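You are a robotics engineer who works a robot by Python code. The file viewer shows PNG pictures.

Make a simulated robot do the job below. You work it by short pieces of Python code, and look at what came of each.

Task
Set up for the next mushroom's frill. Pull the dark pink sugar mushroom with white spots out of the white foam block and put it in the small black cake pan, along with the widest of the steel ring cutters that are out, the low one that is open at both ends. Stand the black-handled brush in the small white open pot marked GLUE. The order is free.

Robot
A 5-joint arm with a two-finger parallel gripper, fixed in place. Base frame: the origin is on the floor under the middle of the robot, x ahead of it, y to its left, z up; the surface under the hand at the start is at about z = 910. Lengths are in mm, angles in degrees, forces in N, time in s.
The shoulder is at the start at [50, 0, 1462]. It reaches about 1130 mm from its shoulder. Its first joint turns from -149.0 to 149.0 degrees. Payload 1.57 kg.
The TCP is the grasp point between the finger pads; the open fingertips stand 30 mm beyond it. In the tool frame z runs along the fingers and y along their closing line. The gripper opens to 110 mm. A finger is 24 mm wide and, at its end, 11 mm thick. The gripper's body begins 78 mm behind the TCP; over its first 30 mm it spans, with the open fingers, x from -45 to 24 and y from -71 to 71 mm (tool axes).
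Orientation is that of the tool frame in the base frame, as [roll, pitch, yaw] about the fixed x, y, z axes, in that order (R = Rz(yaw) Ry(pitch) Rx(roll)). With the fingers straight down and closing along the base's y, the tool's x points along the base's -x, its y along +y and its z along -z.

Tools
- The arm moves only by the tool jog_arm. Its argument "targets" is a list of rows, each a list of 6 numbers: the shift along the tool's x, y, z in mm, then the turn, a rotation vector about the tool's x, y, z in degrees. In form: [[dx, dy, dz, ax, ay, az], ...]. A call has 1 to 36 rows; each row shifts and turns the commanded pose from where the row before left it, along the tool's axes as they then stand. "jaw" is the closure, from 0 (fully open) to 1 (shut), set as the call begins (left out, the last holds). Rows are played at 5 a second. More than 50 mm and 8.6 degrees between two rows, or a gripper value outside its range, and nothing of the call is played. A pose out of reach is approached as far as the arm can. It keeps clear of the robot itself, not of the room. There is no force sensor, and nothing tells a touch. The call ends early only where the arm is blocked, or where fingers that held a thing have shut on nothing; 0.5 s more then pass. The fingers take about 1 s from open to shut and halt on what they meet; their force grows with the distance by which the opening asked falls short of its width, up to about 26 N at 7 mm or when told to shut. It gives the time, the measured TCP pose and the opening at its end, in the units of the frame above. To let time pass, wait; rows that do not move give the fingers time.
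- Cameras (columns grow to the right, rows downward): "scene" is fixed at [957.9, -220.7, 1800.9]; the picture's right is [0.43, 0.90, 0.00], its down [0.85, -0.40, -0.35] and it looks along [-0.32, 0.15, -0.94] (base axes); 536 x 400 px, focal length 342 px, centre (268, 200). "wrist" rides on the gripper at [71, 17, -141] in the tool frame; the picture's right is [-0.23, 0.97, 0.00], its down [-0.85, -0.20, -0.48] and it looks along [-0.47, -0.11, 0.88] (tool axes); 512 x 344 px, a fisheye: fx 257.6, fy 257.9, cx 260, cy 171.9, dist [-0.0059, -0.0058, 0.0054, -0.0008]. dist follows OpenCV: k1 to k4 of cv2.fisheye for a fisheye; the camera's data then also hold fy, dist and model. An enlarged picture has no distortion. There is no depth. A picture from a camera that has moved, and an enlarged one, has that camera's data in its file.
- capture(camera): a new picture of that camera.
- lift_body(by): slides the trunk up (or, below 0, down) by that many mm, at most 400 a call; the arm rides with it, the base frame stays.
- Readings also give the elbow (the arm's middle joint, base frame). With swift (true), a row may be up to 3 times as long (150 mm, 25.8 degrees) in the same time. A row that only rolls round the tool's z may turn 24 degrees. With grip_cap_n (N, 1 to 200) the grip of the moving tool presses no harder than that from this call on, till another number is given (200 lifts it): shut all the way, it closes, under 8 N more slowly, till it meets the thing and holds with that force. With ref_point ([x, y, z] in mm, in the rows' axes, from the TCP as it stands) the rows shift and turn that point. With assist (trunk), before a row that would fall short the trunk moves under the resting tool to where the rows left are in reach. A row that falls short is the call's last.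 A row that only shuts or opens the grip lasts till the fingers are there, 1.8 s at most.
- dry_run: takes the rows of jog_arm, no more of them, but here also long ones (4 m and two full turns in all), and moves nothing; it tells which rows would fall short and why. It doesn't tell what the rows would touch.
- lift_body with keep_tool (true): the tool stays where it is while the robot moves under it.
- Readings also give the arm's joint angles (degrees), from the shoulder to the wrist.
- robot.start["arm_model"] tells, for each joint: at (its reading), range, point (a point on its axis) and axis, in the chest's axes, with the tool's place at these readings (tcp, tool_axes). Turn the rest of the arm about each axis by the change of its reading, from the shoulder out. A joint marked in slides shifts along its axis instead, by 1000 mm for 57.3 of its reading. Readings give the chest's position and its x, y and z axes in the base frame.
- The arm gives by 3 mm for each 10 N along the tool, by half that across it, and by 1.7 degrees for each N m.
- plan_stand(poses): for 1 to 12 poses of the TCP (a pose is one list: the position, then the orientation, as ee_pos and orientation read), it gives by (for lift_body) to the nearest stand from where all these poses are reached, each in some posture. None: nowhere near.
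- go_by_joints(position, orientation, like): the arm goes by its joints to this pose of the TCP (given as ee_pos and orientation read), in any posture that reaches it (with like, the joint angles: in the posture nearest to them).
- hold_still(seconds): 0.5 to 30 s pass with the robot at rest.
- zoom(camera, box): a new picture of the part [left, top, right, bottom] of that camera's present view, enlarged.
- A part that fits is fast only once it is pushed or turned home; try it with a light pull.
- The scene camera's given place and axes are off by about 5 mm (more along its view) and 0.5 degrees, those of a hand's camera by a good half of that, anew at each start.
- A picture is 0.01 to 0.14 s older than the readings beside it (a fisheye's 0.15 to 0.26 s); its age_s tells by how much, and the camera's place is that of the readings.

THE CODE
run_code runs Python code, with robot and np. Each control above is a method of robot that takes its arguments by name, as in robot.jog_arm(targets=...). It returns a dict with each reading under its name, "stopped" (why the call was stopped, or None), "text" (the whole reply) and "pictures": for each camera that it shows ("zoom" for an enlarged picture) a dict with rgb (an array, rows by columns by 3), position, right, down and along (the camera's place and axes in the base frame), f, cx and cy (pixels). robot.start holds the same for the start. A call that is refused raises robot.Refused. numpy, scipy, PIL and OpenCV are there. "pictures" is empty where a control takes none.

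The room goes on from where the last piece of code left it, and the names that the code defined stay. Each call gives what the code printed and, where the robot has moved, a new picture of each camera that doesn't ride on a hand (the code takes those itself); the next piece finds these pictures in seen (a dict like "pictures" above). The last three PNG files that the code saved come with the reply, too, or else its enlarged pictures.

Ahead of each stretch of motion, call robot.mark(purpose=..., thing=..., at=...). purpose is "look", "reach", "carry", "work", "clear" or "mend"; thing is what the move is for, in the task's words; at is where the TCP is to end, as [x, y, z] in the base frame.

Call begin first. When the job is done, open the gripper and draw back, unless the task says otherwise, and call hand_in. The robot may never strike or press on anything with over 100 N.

Request:
begin()

```text
The code runs in /workdir/runs/start0.
time_s: 0.0
ee_pos: [720.6, 382.3, 1224.2]
orientation: [-180.0, 0.0, 180.0]
grip_width: 110.0
joint angles: [-29.7, 0.0, 0.0, 14.5, 0.0, -90.0, 29.7]
elbow: [633.1, 333.2, 1463.5]
trunk travel left (down, up): [-957.0, 13.0]
chest position: [-0.0, 0.9, 1462.0]
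chest axes: [[1.0, -0.0002, 0.0001], [0.0002, 1.0, 0.0], [-0.0001, 0.0, 1.0]]
at 0 s; pictures: scene
```

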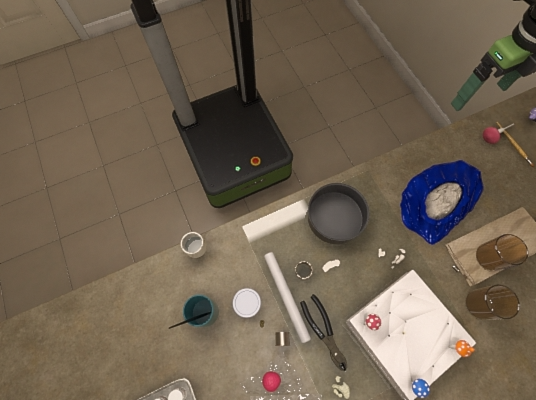

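```python
from PIL import Image
import json
print({k:v for k,v in robot.start.items() if k not in('pictures','text')})
def save(p,name,scale=1):
    im=Image.fromarray(np.asarray(p['rgb']).astype(np.uint8))
    if scale!=1: im=im.resize((int(im.width*scale),int(im.height*scale)),Image.LANCZOS)
    im.save(name)
def meta(p): return {k:v for k,v in p.items() if k!='rgb'}
s=robot.capture(camera='scene')['pictures']['scene']; print(meta(s)); save(s,'s.png',2)
w=robot.capture(camera='wrist')['pictures']['wrist']; print(meta(w)); save(w,'w.png',2)
z=robot.zoom(camera='scene',box=[150,200,400,400])['pictures']['zoom']; print(meta(z), z['rgb'].shape); save(z,'z.png')
```

```text
{'stopped': None, 'time_s': 0.0, 'ee_pos': [720.6, 382.3, 1224.2], 'orientation': [-180.0, 0.0, 180.0], 'grip_width': 110.0, 'joint angles': [-29.7, 0.0, 0.0, 14.5, 0.0, -90.0, 29.7], 'elbow': [633.1, 333.2, 1463.5], 'trunk travel left (down, up)': [-957.0, 13.0], 'chest position': [-0.0, 0.9, 1462.0], 'chest axes': [[1.0, -0.0002, 0.0001], [0.0002, 1.0, 0.0], [-0.0001, 0.0, 1.0]], 'arm_model': {'at': [-29.7, 0.0, 0.0, 14.48, 0.0, -90.0, 29.71], 'range': [[-147.0, 147.0], [0.0, 0.0], [0.0, 0.0], [0.0, 22.0], [-164.0, 164.0], [-115.0, 115.0], [-172.0, 172.0]], 'point': [[50.1, -0.1, -109.9], [50.1, -0.1, 0.1], [397.6, 198.1, 0.1], [634.4, 333.2, 0.1], [634.4, 333.2, 0.1], [721.3, 382.8, 0.1], [721.3, 382.8, -64.9]], 'axis': [[-0.0001, 0.0, -1.0], [0.0, 0.0, 0.0], [0.0, 0.0, 0.0], [0.8686, 0.4955, 0.0], [0.8686, 0.4955, 0.0], [0.4955, -0.8686, 0.0], [-0.0001, 0.0, -1.0]], 'slides': [False, False, False, True, False, False, False], 'tcp': [721.2, 382.8, -237.9], 'tool_axes': [[-1.0, 0.0001, 0.0001], [0.0001, 1.0, 0.0], [-0.0001, 0.0, -1.0]]}}
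{'position': array([ 957.9, -220.7, 1800.9]), 'right': array([0.426 , 0.9047, 0.    ]), 'down': array([ 0.8463, -0.3985, -0.3536]), 'along': array([-0.3199,  0.1506, -0.9354]), 'f': 341.9, 'cx': 268.0, 'cy': 200.0, 'age_s': 0.036}
{'position': array([ 650.3,  399.5, 1364.5]), 'right': array([ 0.2273,  0.9739, -0.    ]), 'down': array([ 0.8549, -0.1995,  0.479 ]), 'along': array([ 0.4664, -0.1089, -0.8778]), 'f': 257.6, 'cx': 260.0, 'cy': 171.9, 'fy': 257.9, 'dist': array([-0.0059, -0.0058,  0.0054, -0.0008]), 'model': 'fisheye', 'age_s': 0.241}
{'position': array([ 957.9, -220.7, 1800.9]), 'right': array([0.426 , 0.9047, 0.    ]), 'down': array([ 0.8463, -0.3985, -0.3536]), 'along': array([-0.3199,  0.1506, -0.9354]), 'f': 683.8, 'cx': 254.0, 'cy': 0.0, 'age_s': 0.036} (400, 536, 3)
at 0 s; pictures: s.png, w.png, z.png
```

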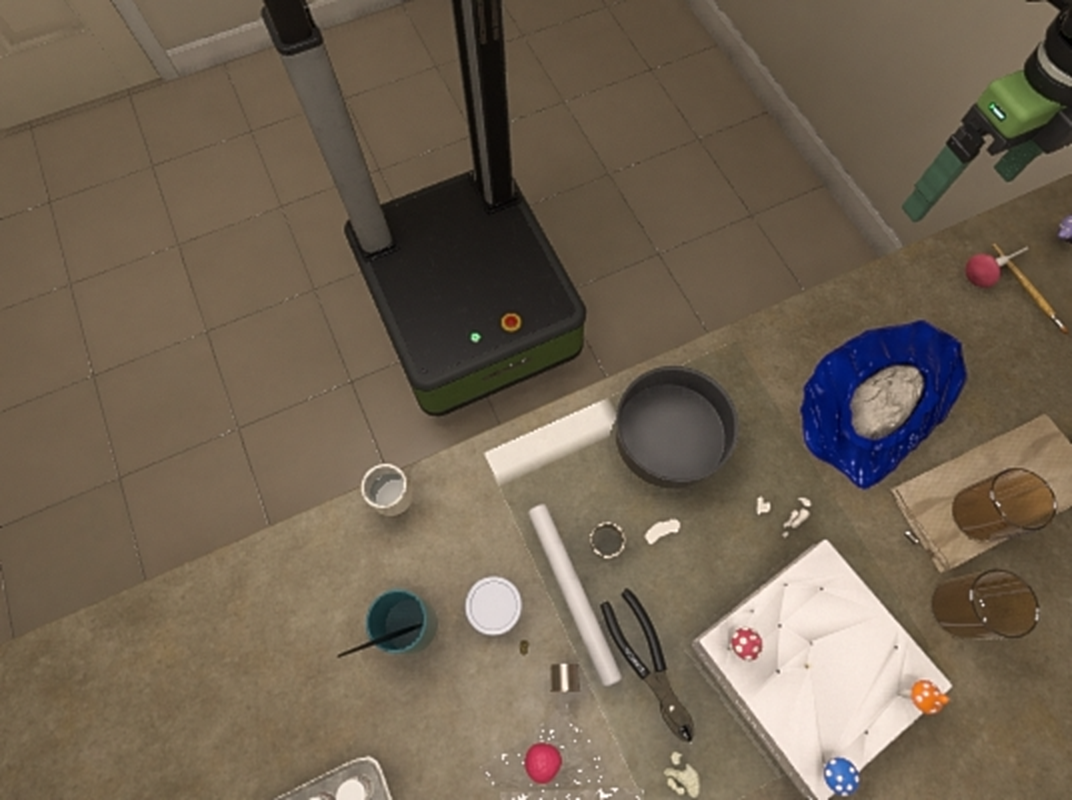

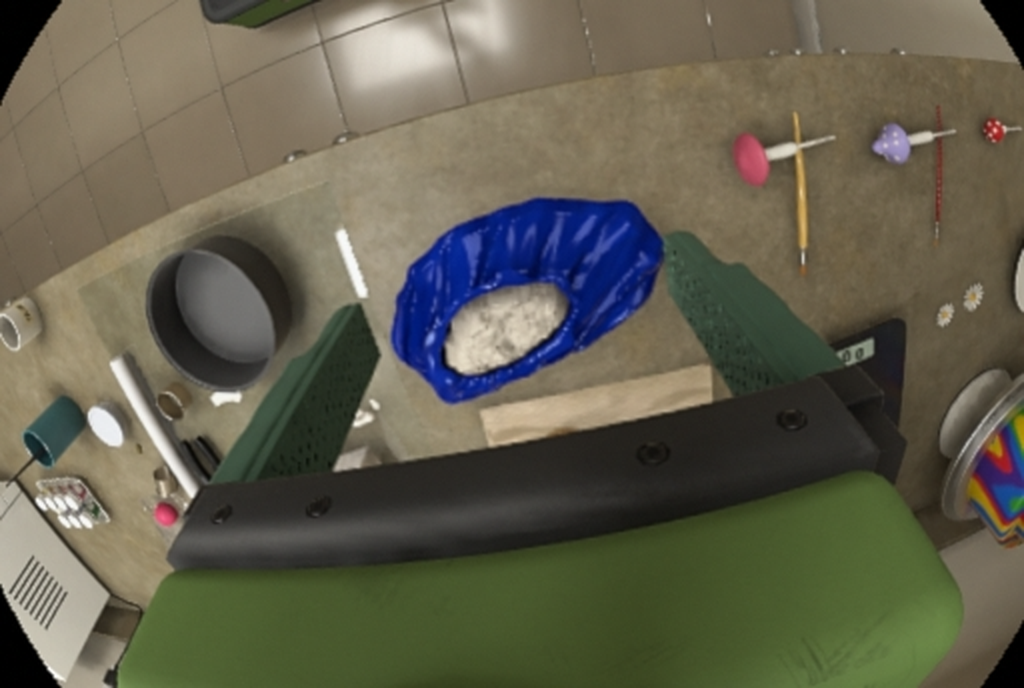

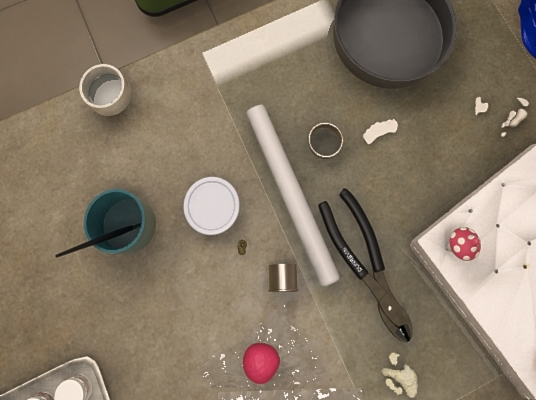

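```python
def zoom(cam,box,name=None,scale=2):
    z=robot.zoom(camera=cam,box=box)['pictures']['zoom']
    if name: save(z,name,scale)
    return z
zr=zoom('scene',[259,250,349,350-33],'a.png')
zb=zoom('scene',[155,280,245,347],'b.png')
zg=zoom('scene',[160,220,227,270],'c.png')
for z in (zr,zb,zg): print(meta(z))
```

```text
{'position': array([ 957.9, -220.7, 1800.9]), 'right': array([0.426 , 0.9047, 0.    ]), 'down': array([ 0.8463, -0.3985, -0.3536]), 'along': array([-0.3199,  0.1506, -0.9354]), 'f': 2036.3, 'cx': 53.6, 'cy': -297.3, 'age_s': 0.036}
{'position': array([ 957.9, -220.7, 1800.9]), 'right': array([0.426 , 0.9047, 0.    ]), 'down': array([ 0.8463, -0.3985, -0.3536]), 'along': array([-0.3199,  0.1506, -0.9354]), 'f': 2036.3, 'cx': 673.0, 'cy': -476.0, 'age_s': 0.036}
{'position': array([ 957.9, -220.7, 1800.9]), 'right': array([0.426 , 0.9047, 0.    ]), 'down': array([ 0.8463, -0.3985, -0.3536]), 'along': array([-0.3199,  0.1506, -0.9354]), 'f': 2735.3, 'cx': 864.0, 'cy': -160.0, 'age_s': 0.036}
at 0 s; pictures: a.png, b.png, c.png
```

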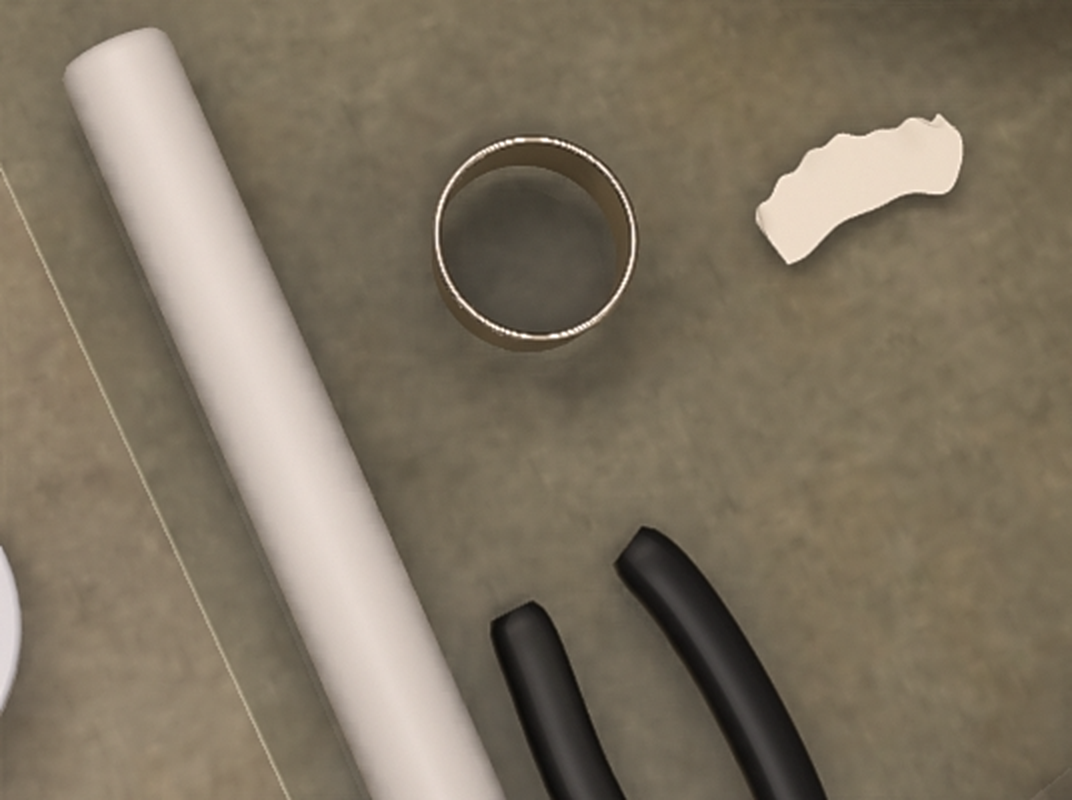

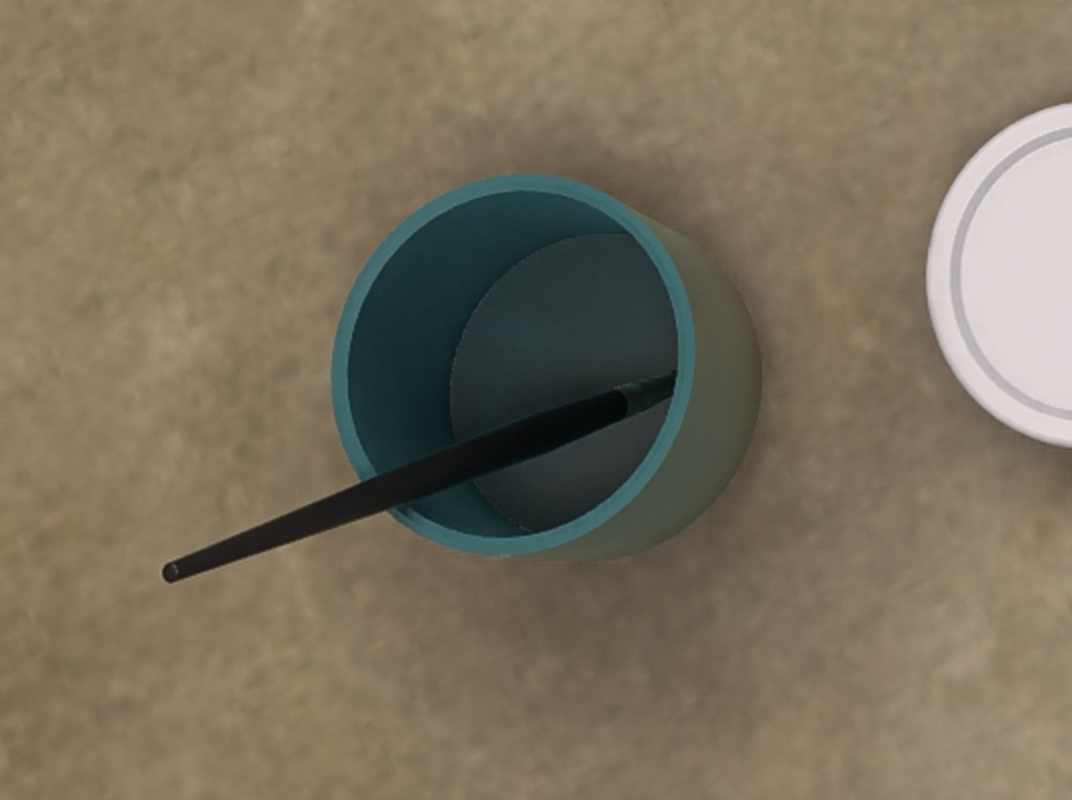

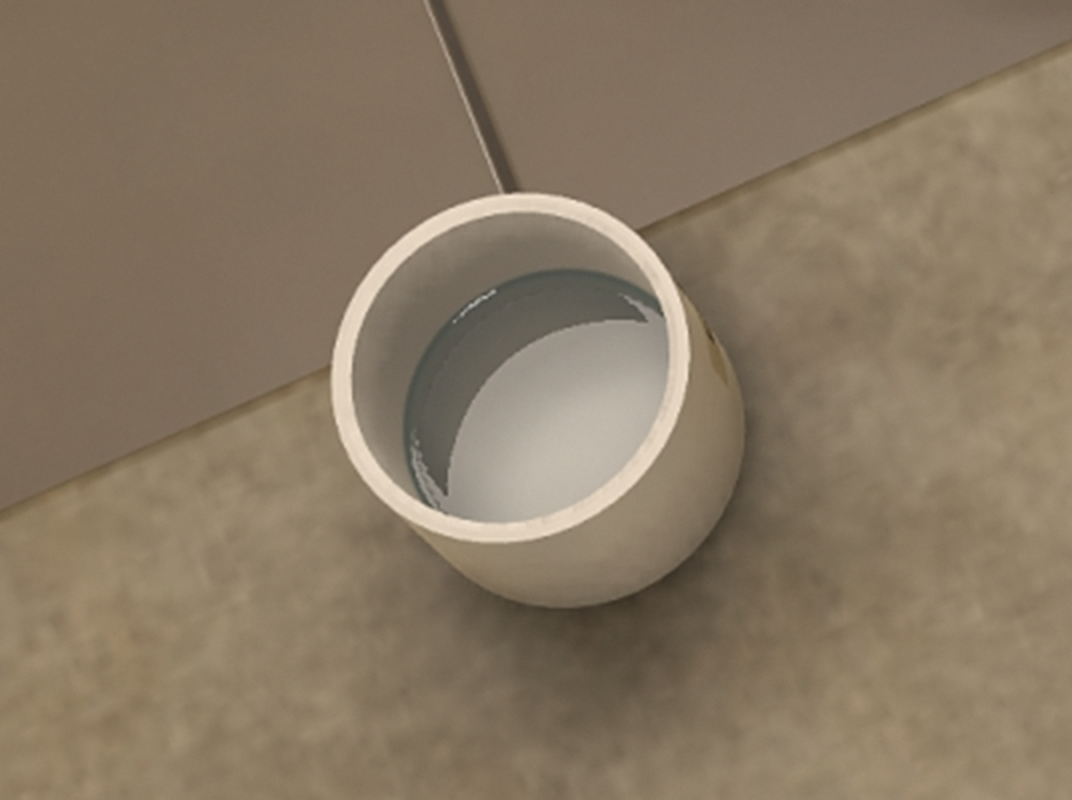

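```python
zm=zoom('scene',[340,295,407,345],'a.png')
zp=zoom('scene',[290,175,390,250],'b.png')
zr2=zoom('scene',[245,310,312,360],'c.png')
for z in (zm,zp,zr2): print(meta(z))
```

```text
{'position': array([ 957.9, -220.7, 1800.9]), 'right': array([0.426 , 0.9047, 0.    ]), 'down': array([ 0.8463, -0.3985, -0.3536]), 'along': array([-0.3199,  0.1506, -0.9354]), 'f': 2735.3, 'cx': -576.0, 'cy': -760.0, 'age_s': 0.036}
{'position': array([ 957.9, -220.7, 1800.9]), 'right': array([0.426 , 0.9047, 0.    ]), 'down': array([ 0.8463, -0.3985, -0.3536]), 'along': array([-0.3199,  0.1506, -0.9354]), 'f': 1823.5, 'cx': -116.0, 'cy': 133.3, 'age_s': 0.036}
{'position': array([ 957.9, -220.7, 1800.9]), 'right': array([0.426 , 0.9047, 0.    ]), 'down': array([ 0.8463, -0.3985, -0.3536]), 'along': array([-0.3199,  0.1506, -0.9354]), 'f': 2735.3, 'cx': 184.0, 'cy': -880.0, 'age_s': 0.036}
at 0 s; pictures: a.png, b.png, c.png
```

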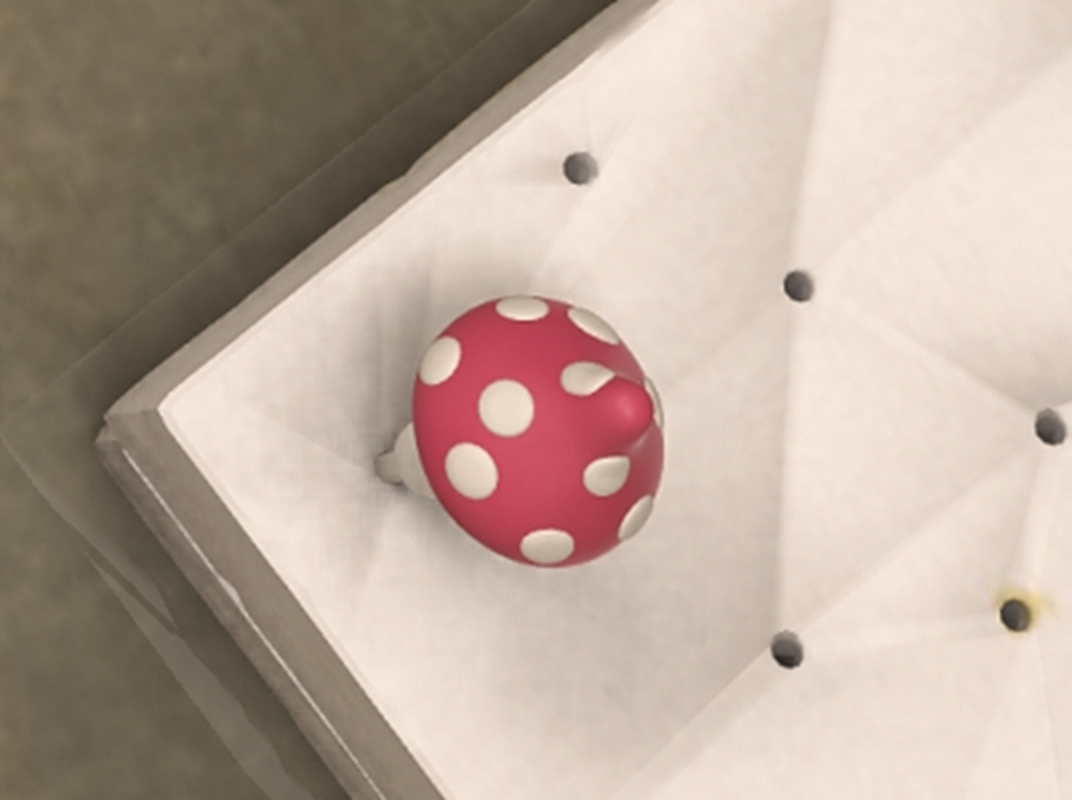

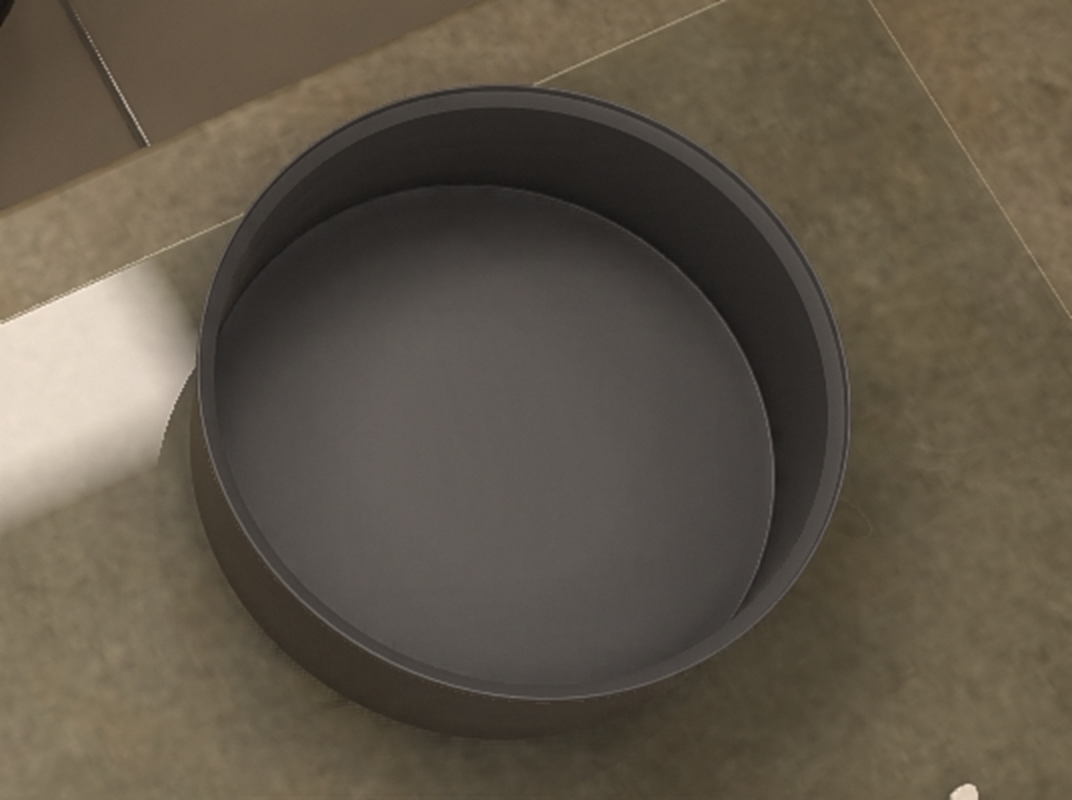

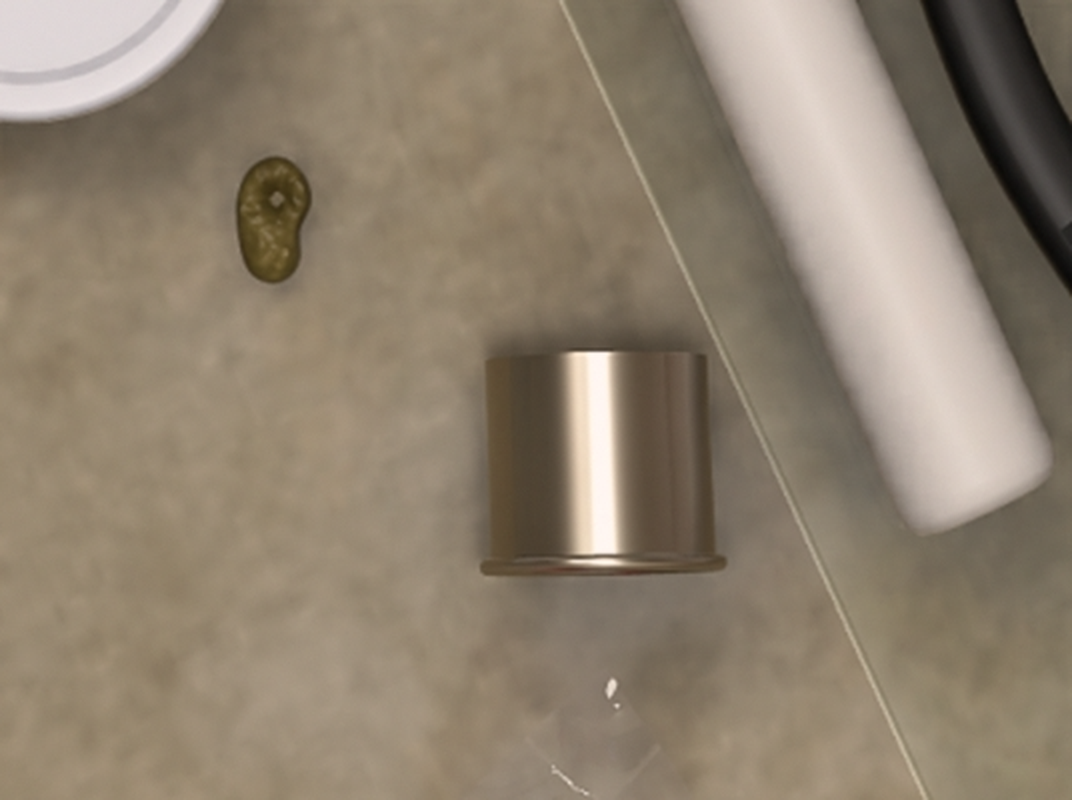

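```python
zw1=zoom('wrist',[0,130,70,250],'a.png')
zw2=zoom('wrist',[50,170,130,270],'b.png')
zw3=zoom('wrist',[340,20,512,180],'c.png')
for z in (zw1,zw2,zw3): print(meta(z))
```

```text
{'position': array([ 650.3,  399.5, 1364.5]), 'right': array([ 0.2273,  0.9739, -0.    ]), 'down': array([ 0.8549, -0.1995,  0.479 ]), 'along': array([ 0.4664, -0.1089, -0.8778]), 'f': 639.9, 'cx': 1098.0, 'cy': 175.8, 'age_s': 0.241}
{'position': array([ 650.3,  399.5, 1364.5]), 'right': array([ 0.2273,  0.9739, -0.    ]), 'down': array([ 0.8549, -0.1995,  0.479 ]), 'along': array([ 0.4664, -0.1089, -0.8778]), 'f': 852.7, 'cx': 983.8, 'cy': 30.5, 'age_s': 0.241}
{'position': array([ 650.3,  399.5, 1364.5]), 'right': array([ 0.2273,  0.9739, -0.    ]), 'down': array([ 0.8549, -0.1995,  0.479 ]), 'along': array([ 0.4664, -0.1089, -0.8778]), 'f': 233.4, 'cx': 11.1, 'cy': 500.5, 'age_s': 0.241}
at 0 s; pictures: a.png, b.png, c.png
```

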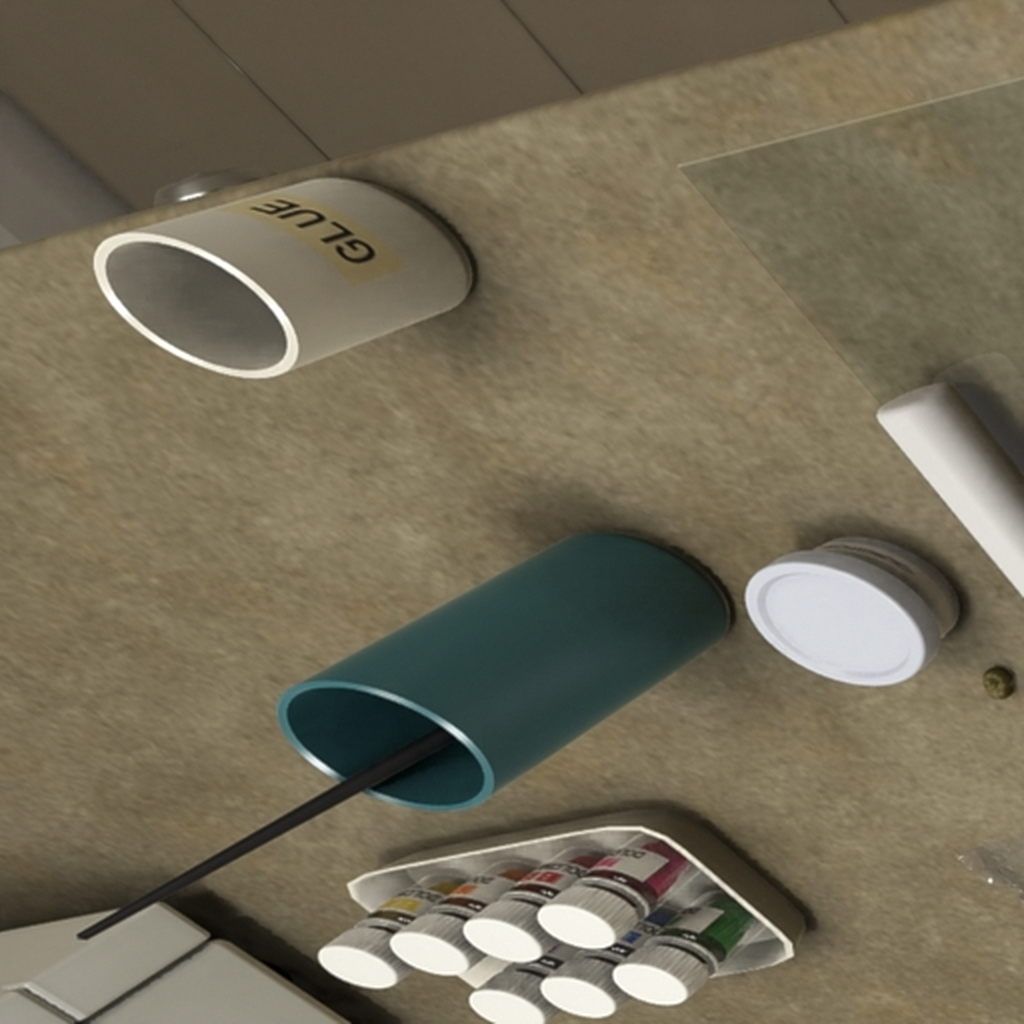

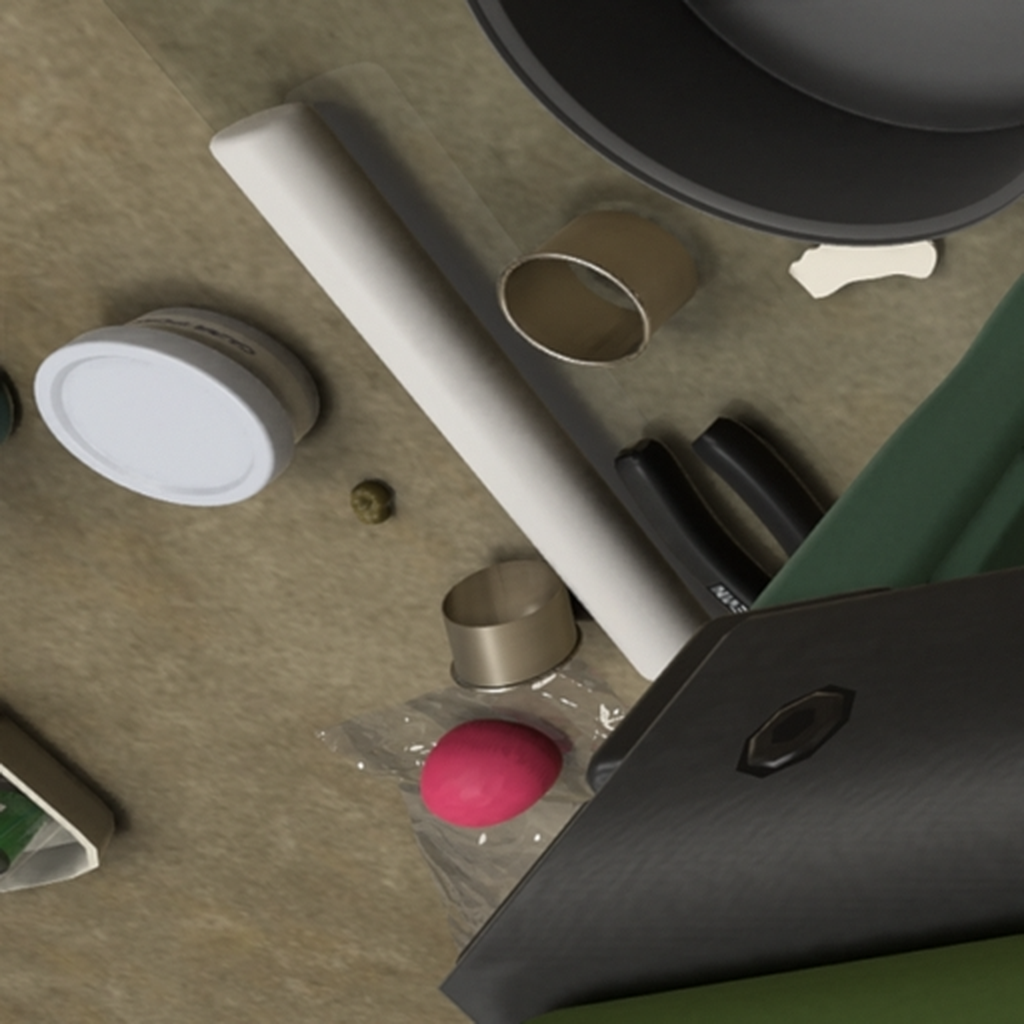

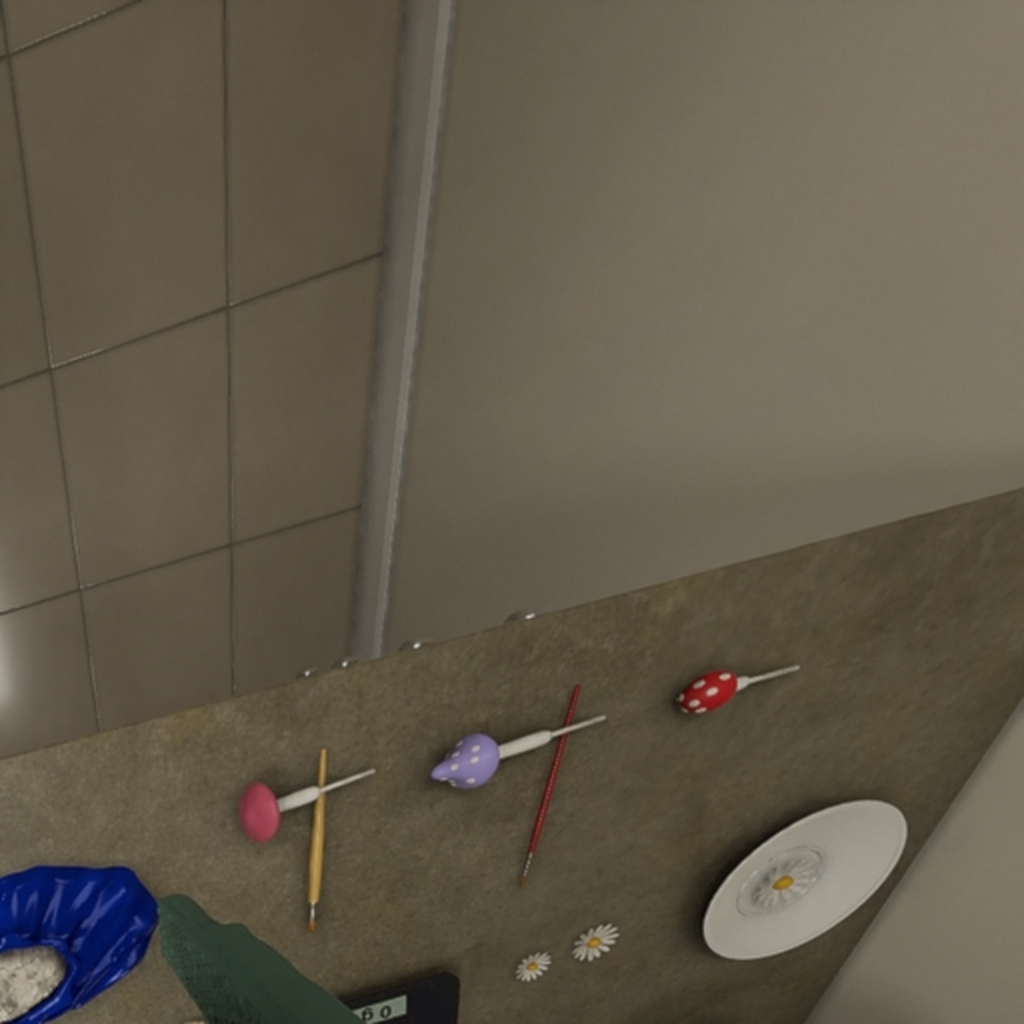

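```python
import cv2
from scipy.spatial.transform import Rotation as Rot
from scipy.optimize import least_squares
np.set_printoptions(precision=2,suppress=True)
def camR(p): return np.array([p['right'],p['down'],p['along']],float).T
def ray(p,u,v):
    if p.get('model')=='fisheye':
        K=np.array([[p['f'],0,p['cx']],[0,p['fy'],p['cy']],[0,0,1.]])
        q=cv2.fisheye.undistortPoints(np.array([[[u,v]]],float),K,np.array(p['dist'],float))[0,0]
        d=np.array([q[0],q[1],1])
    else: d=np.array([(u-p['cx'])/p['f'],(v-p['cy'])/p.get('fy',p['f']),1])
    d=camR(p)@d
    return np.array(p['position'],float),d/np.linalg.norm(d)
def proj(p,X):
    X=np.atleast_2d(X).astype(float)
    c=(X-p['position'])@camR(p)
    if p.get('model')=='fisheye':
        r=np.hypot(c[:,0],c[:,1]);th=np.arctan2(r,c[:,2]);k=p['dist']
        td=th*(1+k[0]*th**2+k[1]*th**4+k[2]*th**6+k[3]*th**8)
        return np.c_[p['f']*td*c[:,0]/r+p['cx'],p['fy']*td*c[:,1]/r+p['cy']]
    return np.c_[p['f']*c[:,0]/c[:,2]+p['cx'],p.get('fy',p['f'])*c[:,1]/c[:,2]+p['cy']]
def atz(p,u,v,z):
    o,d=ray(p,u,v); return o+d*(z-o[2])/d[2]
def tri(*obs):
    A=np.zeros((3,3));b=np.zeros(3);rs=[ray(*o) for o in obs]
    for o,d in rs:
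        M=np.eye(3)-np.outer(d,d);A+=M;b+=M@o
    X=np.linalg.solve(A,b)
    return X,[round(float(np.linalg.norm(np.cross(X-o,d))),1) for o,d in rs]
print('brush end',tri((zb,171/2,572/2),(zw1,82/2,935/2)))
print('glue rim',tri((zg,511/2,367/2),(zw1,197/2,304/2)))
print('ring top',tri((zr,535/2,238/2),(zw2,575/2,309/2)))
print('teal rim',tri((zb,513/2,364/2),(zw1,387/2,745/2)))
print('frill corner',tri((zr,790/2,263/2),(zw2,815/2,297/2)))
print('green bit',tri((zr2,274/2,220/2),(zw2,372/2,502/2)))
print('mat corner',tri((z,203,53),(zw1,679/2,166/2)))
print('ring2',tri((zr2,600/2,460/2),(zw2,510/2,625/2)))
```

```text
brush end (array([ 867.37, -399.61, 1071.73]), [4.6, 4.6])
glue rim (array([ 690.67, -307.46,  971.66]), [6.1, 6.1])
ring top (array([866.  , -83.42, 944.15]), [5.6, 5.6])
teal rim (array([ 852.23, -345.43, 1010.93]), [5.4, 5.4])
frill corner (array([891.47, -32.96, 920.44]), [5.8, 5.8])
green bit (array([ 935.53, -230.62,  919.46]), [5.5, 5.5])
mat corner (array([ 650.3,  399.5, 1364.5]), [0.0, 0.0])
ring2 (array([ 986.86, -201.1 ,  934.15]), [5.0, 5.0])
at 0 s; pictures: none, as the robot has not moved
```

```python
for rows in ([[0,0,40,0,0,0]],[[0,0,100,0,0,0]],[[0,0,250,0,0,0]],[[-140,-460,0,0,0,0],[0,0,250,0,0,0]],[[-300,-380,0,0,0,0]],[[0,0,-50,0,0,0]]):
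    r=robot.dry_run(targets=rows); print(rows, r['text'],'\n')
for zz in (960,980,1000,1020,1040):
    print(zz,atz(zm,538/2,432/2,zz),atz(zm,387/2,467/2,zz),atz(zm,635/2,408/2,zz))
for zz in (912,960,970,980): print(atz(zp,524/2,392/2,zz),atz(zp,197/2,392/2,zz),atz(zp,851/2,392/2,zz))
import inspect
print([m for m in dir(robot) if not m.startswith('_')])
```

```text
[[0, 0, 40, 0, 0, 0]] would fall short: row 1 (row 1: the arm can't take that pose from this posture; short by 39.0 mm and 0.0 degrees; no clear posture reaches the last pose from here; with assist the robot looks for a place from which the rows are in reach) 

[[0, 0, 100, 0, 0, 0]] would fall short: row 1 (row 1: the arm can't take that pose from this posture; short by 99.0 mm and 0.0 degrees; the last pose is in reach with the trunk moved by -100.0 mm; with assist the robot looks for a place from which the rows are in reach) 

[[0, 0, 250, 0, 0, 0]] would fall short: row 1 (row 1: the arm can't take that pose from this posture; short by 249.0 mm and 0.0 degrees; the last pose is in reach with the trunk moved by -250.0 mm; with assist the robot looks for a place from which the rows are in reach) 

[[-140, -460, 0, 0, 0, 0], [0, 0, 250, 0, 0, 0]] would fall short: row 2 (row 2: the arm can't take that pose from this posture; short by 250.0 mm and 0.0 degrees; the last pose is in reach with the trunk moved by -250.0 mm; with assist the robot looks for a place from which the rows are in reach) 

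[[-300, -380, 0, 0, 0, 0]] would fall short: row 1 (row 1: joint 2 at its end (1 is at the shoulder); short by 130.0 mm and 0.0 degrees; no clear posture reaches the last pose from here; with assist the robot looks for a place from which the rows are in reach) 

[[0, 0, -50, 0, 0, 0]] would fall short: row 1 (row 1: the arm can't take that pose from this posture; short by 51.0 mm and 0.0 degrees; no clear posture reaches the last pose from here; with assist the robot looks for a place from which the rows are in reach) 

960 [1047.95    7.35  960.  ] [1042.74  -14.89  960.  ] [1051.12   21.79  960.  ]
980 [1045.8     1.92  980.  ] [1040.72  -19.79  980.  ] [1048.91   16.03  980.  ]
1000 [1043.66   -3.5  1000.  ] [1038.7   -24.68 1000.  ] [1046.69   10.26 1000.  ]
1020 [1041.52   -8.92 1020.  ] [1036.69  -29.58 1020.  ] [1044.47    4.49 1020.  ]
1040 [1039.38  -14.35 1040.  ] [1034.67  -34.47 1040.  ] [1042.26   -1.28 1040.  ]
[767.94  83.65 912.  ] [732.11   7.56 912.  ] [803.77 159.75 912.  ]
[778.2   67.22 960.  ] [744.3   -4.77 960.  ] [812.1 139.2 960. ]
[780.34  63.79 970.  ] [746.84  -7.34 970.  ] [813.83 134.92 970.  ]
[782.47  60.37 980.  ] [749.38  -9.91 980.  ] [815.56 130.64 980.  ]
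['Refused', 'start']
at 0 s; pictures: scene
```

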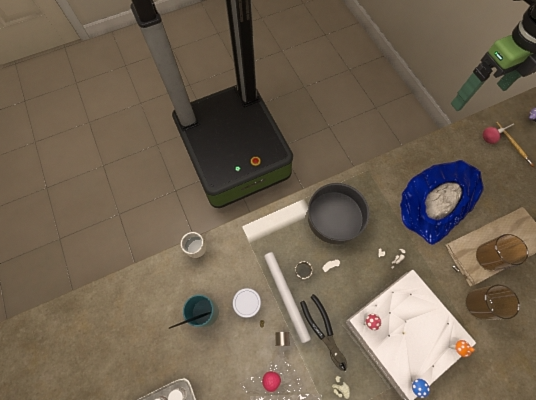

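```python
S0=[zoom('scene',[x,y,x+134,y+100]) for x in (134,268,402) for y in (100,200,300)]
def wtiles():
    out=[]
    for x in (20,110,200,290,380):
        for y in (0,85,170):
            try: out.append(zoom('wrist',[x,y,x+100,y+100]))
            except Exception as e: print(x,y,e)
    return out
W0=wtiles()
X0,X1,Y0,Y1=620,1200,-500,600
def ortho(tiles,zt=910,res=1.0,box=None):
    x0,x1,y0,y1=box or (X0,X1,Y0,Y1)
    xs=np.arange(x0,x1,res);ys=np.arange(y0,y1,res)
    G=np.stack(np.meshgrid(xs,ys,indexing='ij'),-1).reshape(-1,2);G=np.c_[G,np.full(len(G),zt)]
    out=np.zeros((len(xs),len(ys),3),np.uint8);best=np.zeros((len(xs),len(ys)))
    for t in tiles:
        uv=(proj(t,G)-0.5).reshape(len(xs),len(ys),2).astype(np.float32)
        h,w_=t['rgb'].shape[:2]
        front=((G-t['position'])@t['along']).reshape(len(xs),len(ys))>0
        m=np.minimum(np.minimum(uv[...,0],w_-1-uv[...,0]),np.minimum(uv[...,1],h-1-uv[...,1]))*front
        im=cv2.remap(np.asarray(t['rgb'],np.uint8),uv[...,0],uv[...,1],cv2.INTER_LINEAR)
        k=m>best;out[k]=im[k];best[k]=m[k]
    return out
oS=ortho(S0);oW=ortho(W0)
Image.fromarray(oS).save('a.png');Image.fromarray(oW).save('b.png')
zf=zoom('scene',[436,40,536,115],'c.png')
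```

```text
at 0 s; pictures: a.png, b.png, c.png
```

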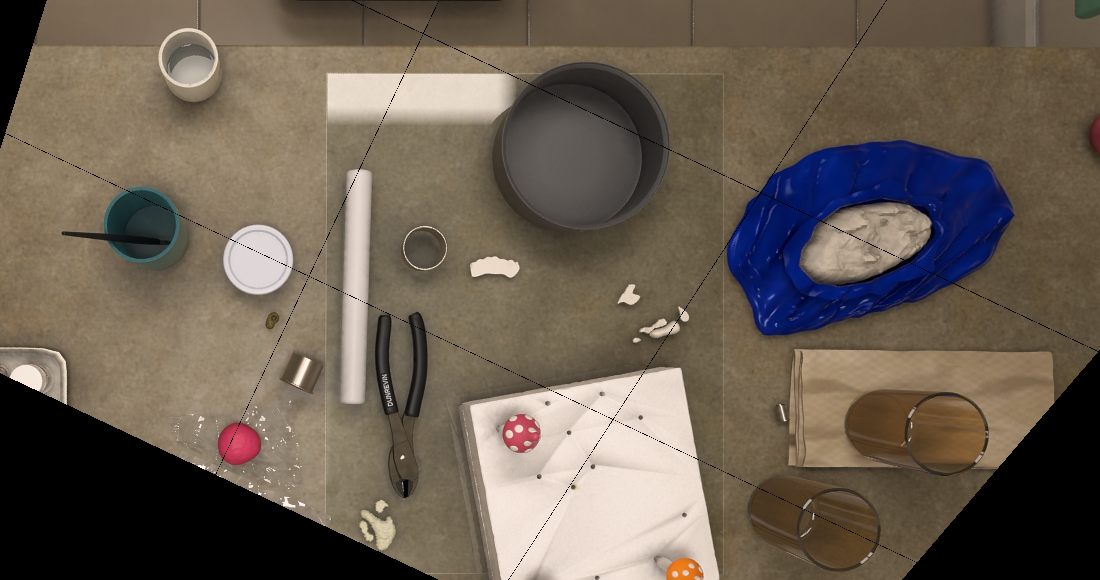

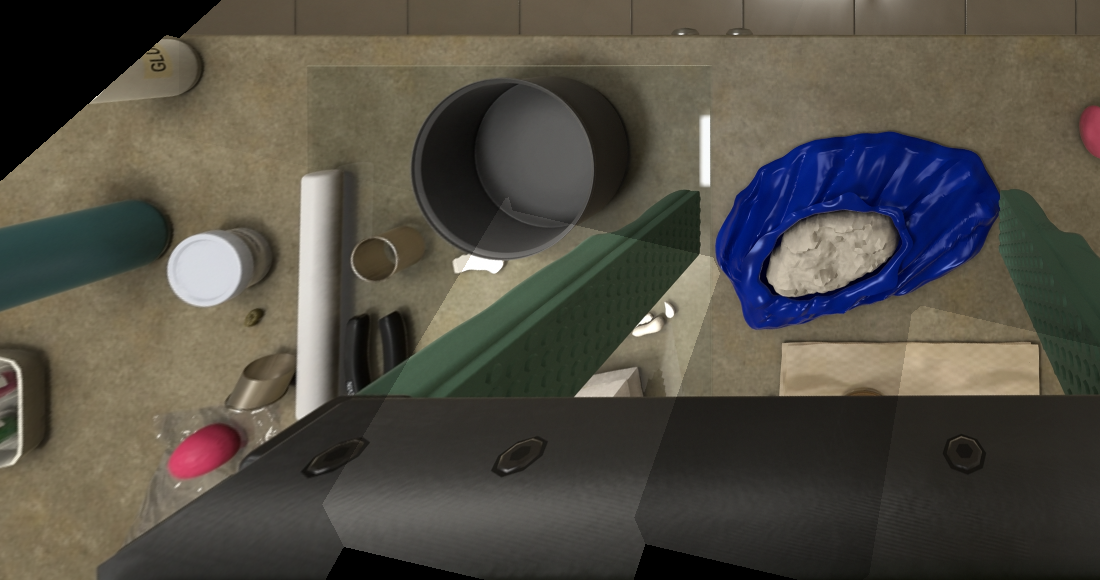

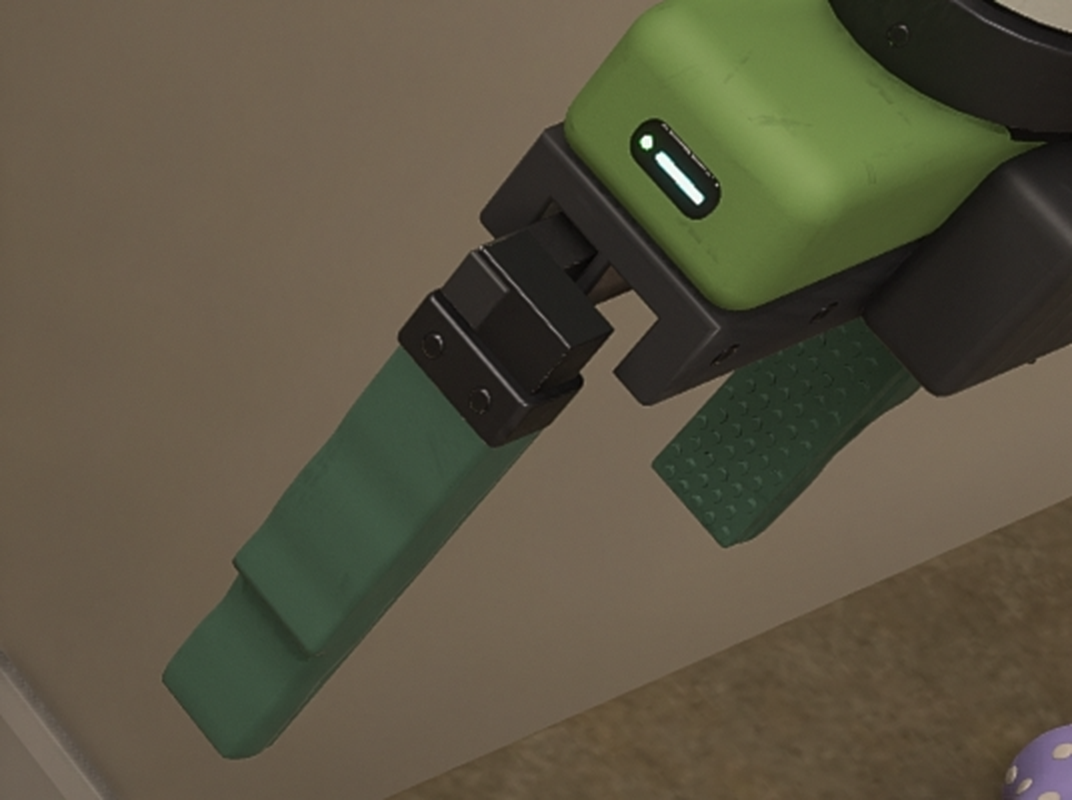

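```python
from scipy.spatial.transform import Slerp
L=238.0
def Rof(o): return Rot.from_euler('xyz',o,degrees=True).as_matrix()
RD=np.diag([-1.,1,-1])
def Rz(a): return Rot.from_euler('z',a,degrees=True).as_matrix()
def Ry(a): return Rot.from_euler('y',a,degrees=True).as_matrix()
def Rx(a): return Rot.from_euler('x',a,degrees=True).as_matrix()
st={'p':np.array(robot.start['ee_pos']),'R':RD.copy(),'r':robot.start}
def upd(r):
    st['r']=r; st['p']=np.array(r['ee_pos'])
    print({k:r[k] for k in ('stopped','time_s','ee_pos','orientation','grip_width','joint angles','chest position') if k in r})
    return r
def plan(xy,R1,vmax=45,amax=7.5,nmin=2,via=None):
    p0,R0=st['p'],st['R']
    Wa=p0-L*R0[:,2]; Wb=np.r_[np.array(xy[:2])-L*R1[:2,2],Wa[2]]
    sl=Slerp([0,1],Rot.from_matrix([R0,R1]))
    for n in range(nmin,37):
        t=np.arange(n+1)/n
        s=0.35*t+0.65*(3*t*t-2*t**3)
        s=np.clip(s,0,1)
        Rs=sl(s).as_matrix()
        Ws=Wa+np.outer(s,Wb-Wa)
        if via is not None: Ws=Ws+np.outer(4*s*(1-s),np.r_[via,0])
        Ps=Ws+L*Rs[:,:,2]
        rows=[np.r_[Rs[i].T@(Ps[i+1]-Ps[i]),Rot.from_matrix(Rs[i].T@Rs[i+1]).as_rotvec(degrees=True)] for i in range(n)]
        if max(np.linalg.norm(r[:3]) for r in rows)<=vmax and max(np.linalg.norm(r[3:]) for r in rows)<=amax: break
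    return [[float(v) for v in r] for r in rows],Ps
def go(xy,R1=None,jaw=None,cap=None,**kw):
    R1=st['R'] if R1 is None else R1
    rows,Ps=plan(xy,R1,**kw)
    d=robot.dry_run(targets=rows)['text']
    if 'would fall short' in d: raise Exception(d)
    a={}
    if jaw is not None: a['jaw']=jaw
    if cap is not None: a['grip_cap_n']=cap
    r=robot.jog_arm(targets=rows,**a); st['R']=R1.copy(); return upd(r)
def lift(by): return upd(robot.lift_body(by=float(by)))
def J(w): return 1-w/110
views=[dict(p=st['p'].copy(),R=Rof(robot.start['orientation']),tiles=W0)]
Rring=Rz(90)@RD
rows,Ps=plan([862,-84],Rring); print(len(rows),robot.dry_run(targets=rows)['text'])
robot.mark(purpose='reach',thing='widest steel ring cutter',at=[862,-84,945])
r=go([862,-84],Rring,jaw=J(66))
w=robot.capture(camera='wrist')['pictures']['wrist']; print(meta(w)); save(w,'w.png',2)
```

```text
16 every row is in reach
{'stopped': None, 'time_s': 3.9, 'ee_pos': [861.2, -84.8, 1224.4], 'orientation': [-179.7, 0.1, -90.2], 'grip_width': 65.9, 'joint angles': [6.0, 0.0, 0.0, 16.9, 0.1, -89.8, -95.7], 'chest position': [0.1, 0.9, 1462.0]}
{'position': array([ 843.7, -155.6, 1365.2]), 'right': array([-0.97,  0.23, -0.  ]), 'down': array([0.2 , 0.85, 0.48]), 'along': array([ 0.11,  0.47, -0.88]), 'f': 257.6, 'cx': 260.0, 'cy': 171.9, 'fy': 257.9, 'dist': array([-0.01, -0.01,  0.01, -0.  ]), 'model': 'fisheye', 'age_s': 0.235}
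at 4 s; pictures: scene, w.png
```

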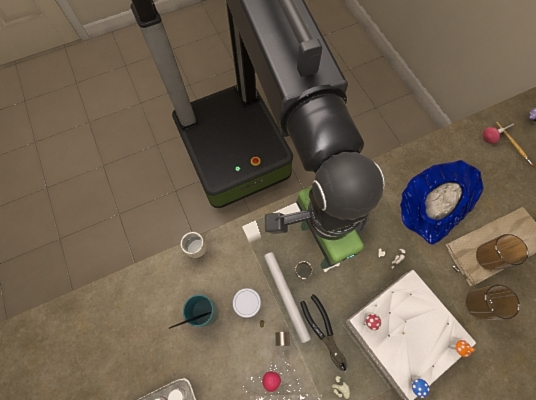

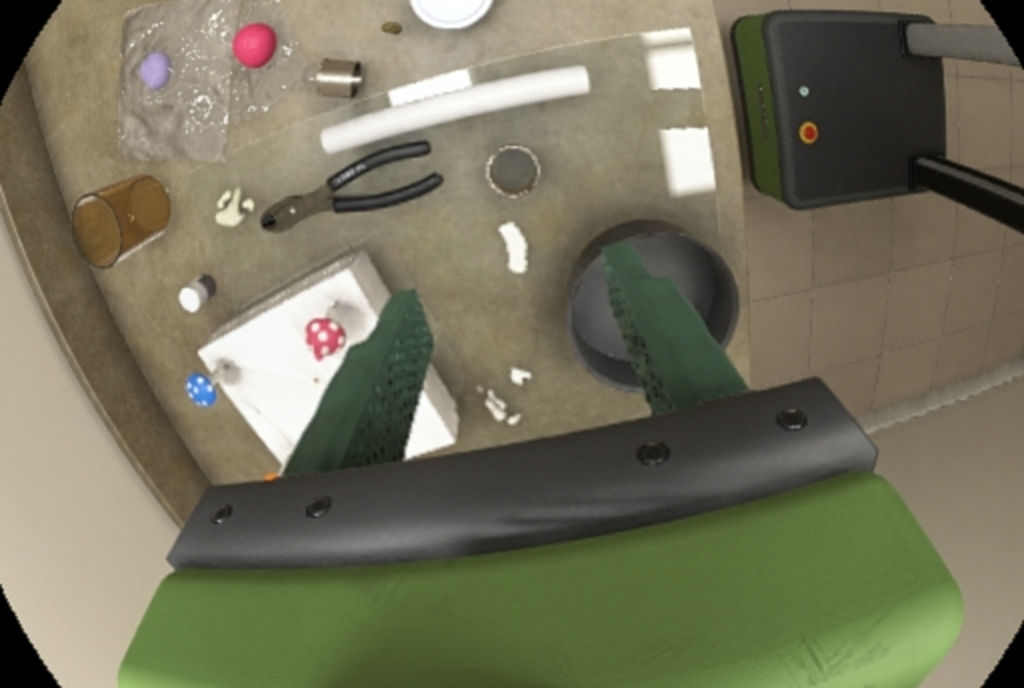

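```python
W1=wtiles()
views.append(dict(p=st['p'].copy(),R=Rof(st['r']['orientation']),tiles=W1))
m1=zoom('wrist',[140,140,190,190],'a.png')
r1=zoom('wrist',[232,60,282,110],'b.png')
print(meta(m1),meta(r1))
oW1=ortho(W1);Image.fromarray(oW1).save('c.png')
```

```text
{'position': array([ 843.7, -155.6, 1365.2]), 'right': array([-0.97,  0.23, -0.  ]), 'down': array([0.2 , 0.85, 0.48]), 'along': array([ 0.11,  0.47, -0.88]), 'f': 1910.0, 'cx': 1005.8, 'cy': 311.4, 'age_s': 0.235} {'position': array([ 843.7, -155.6, 1365.2]), 'right': array([-0.97,  0.23, -0.  ]), 'down': array([0.2 , 0.85, 0.48]), 'along': array([ 0.11,  0.47, -0.88]), 'f': 1910.0, 'cx': 280.2, 'cy': 934.6, 'age_s': 0.235}
at 4 s; pictures: a.png, b.png, c.png
```

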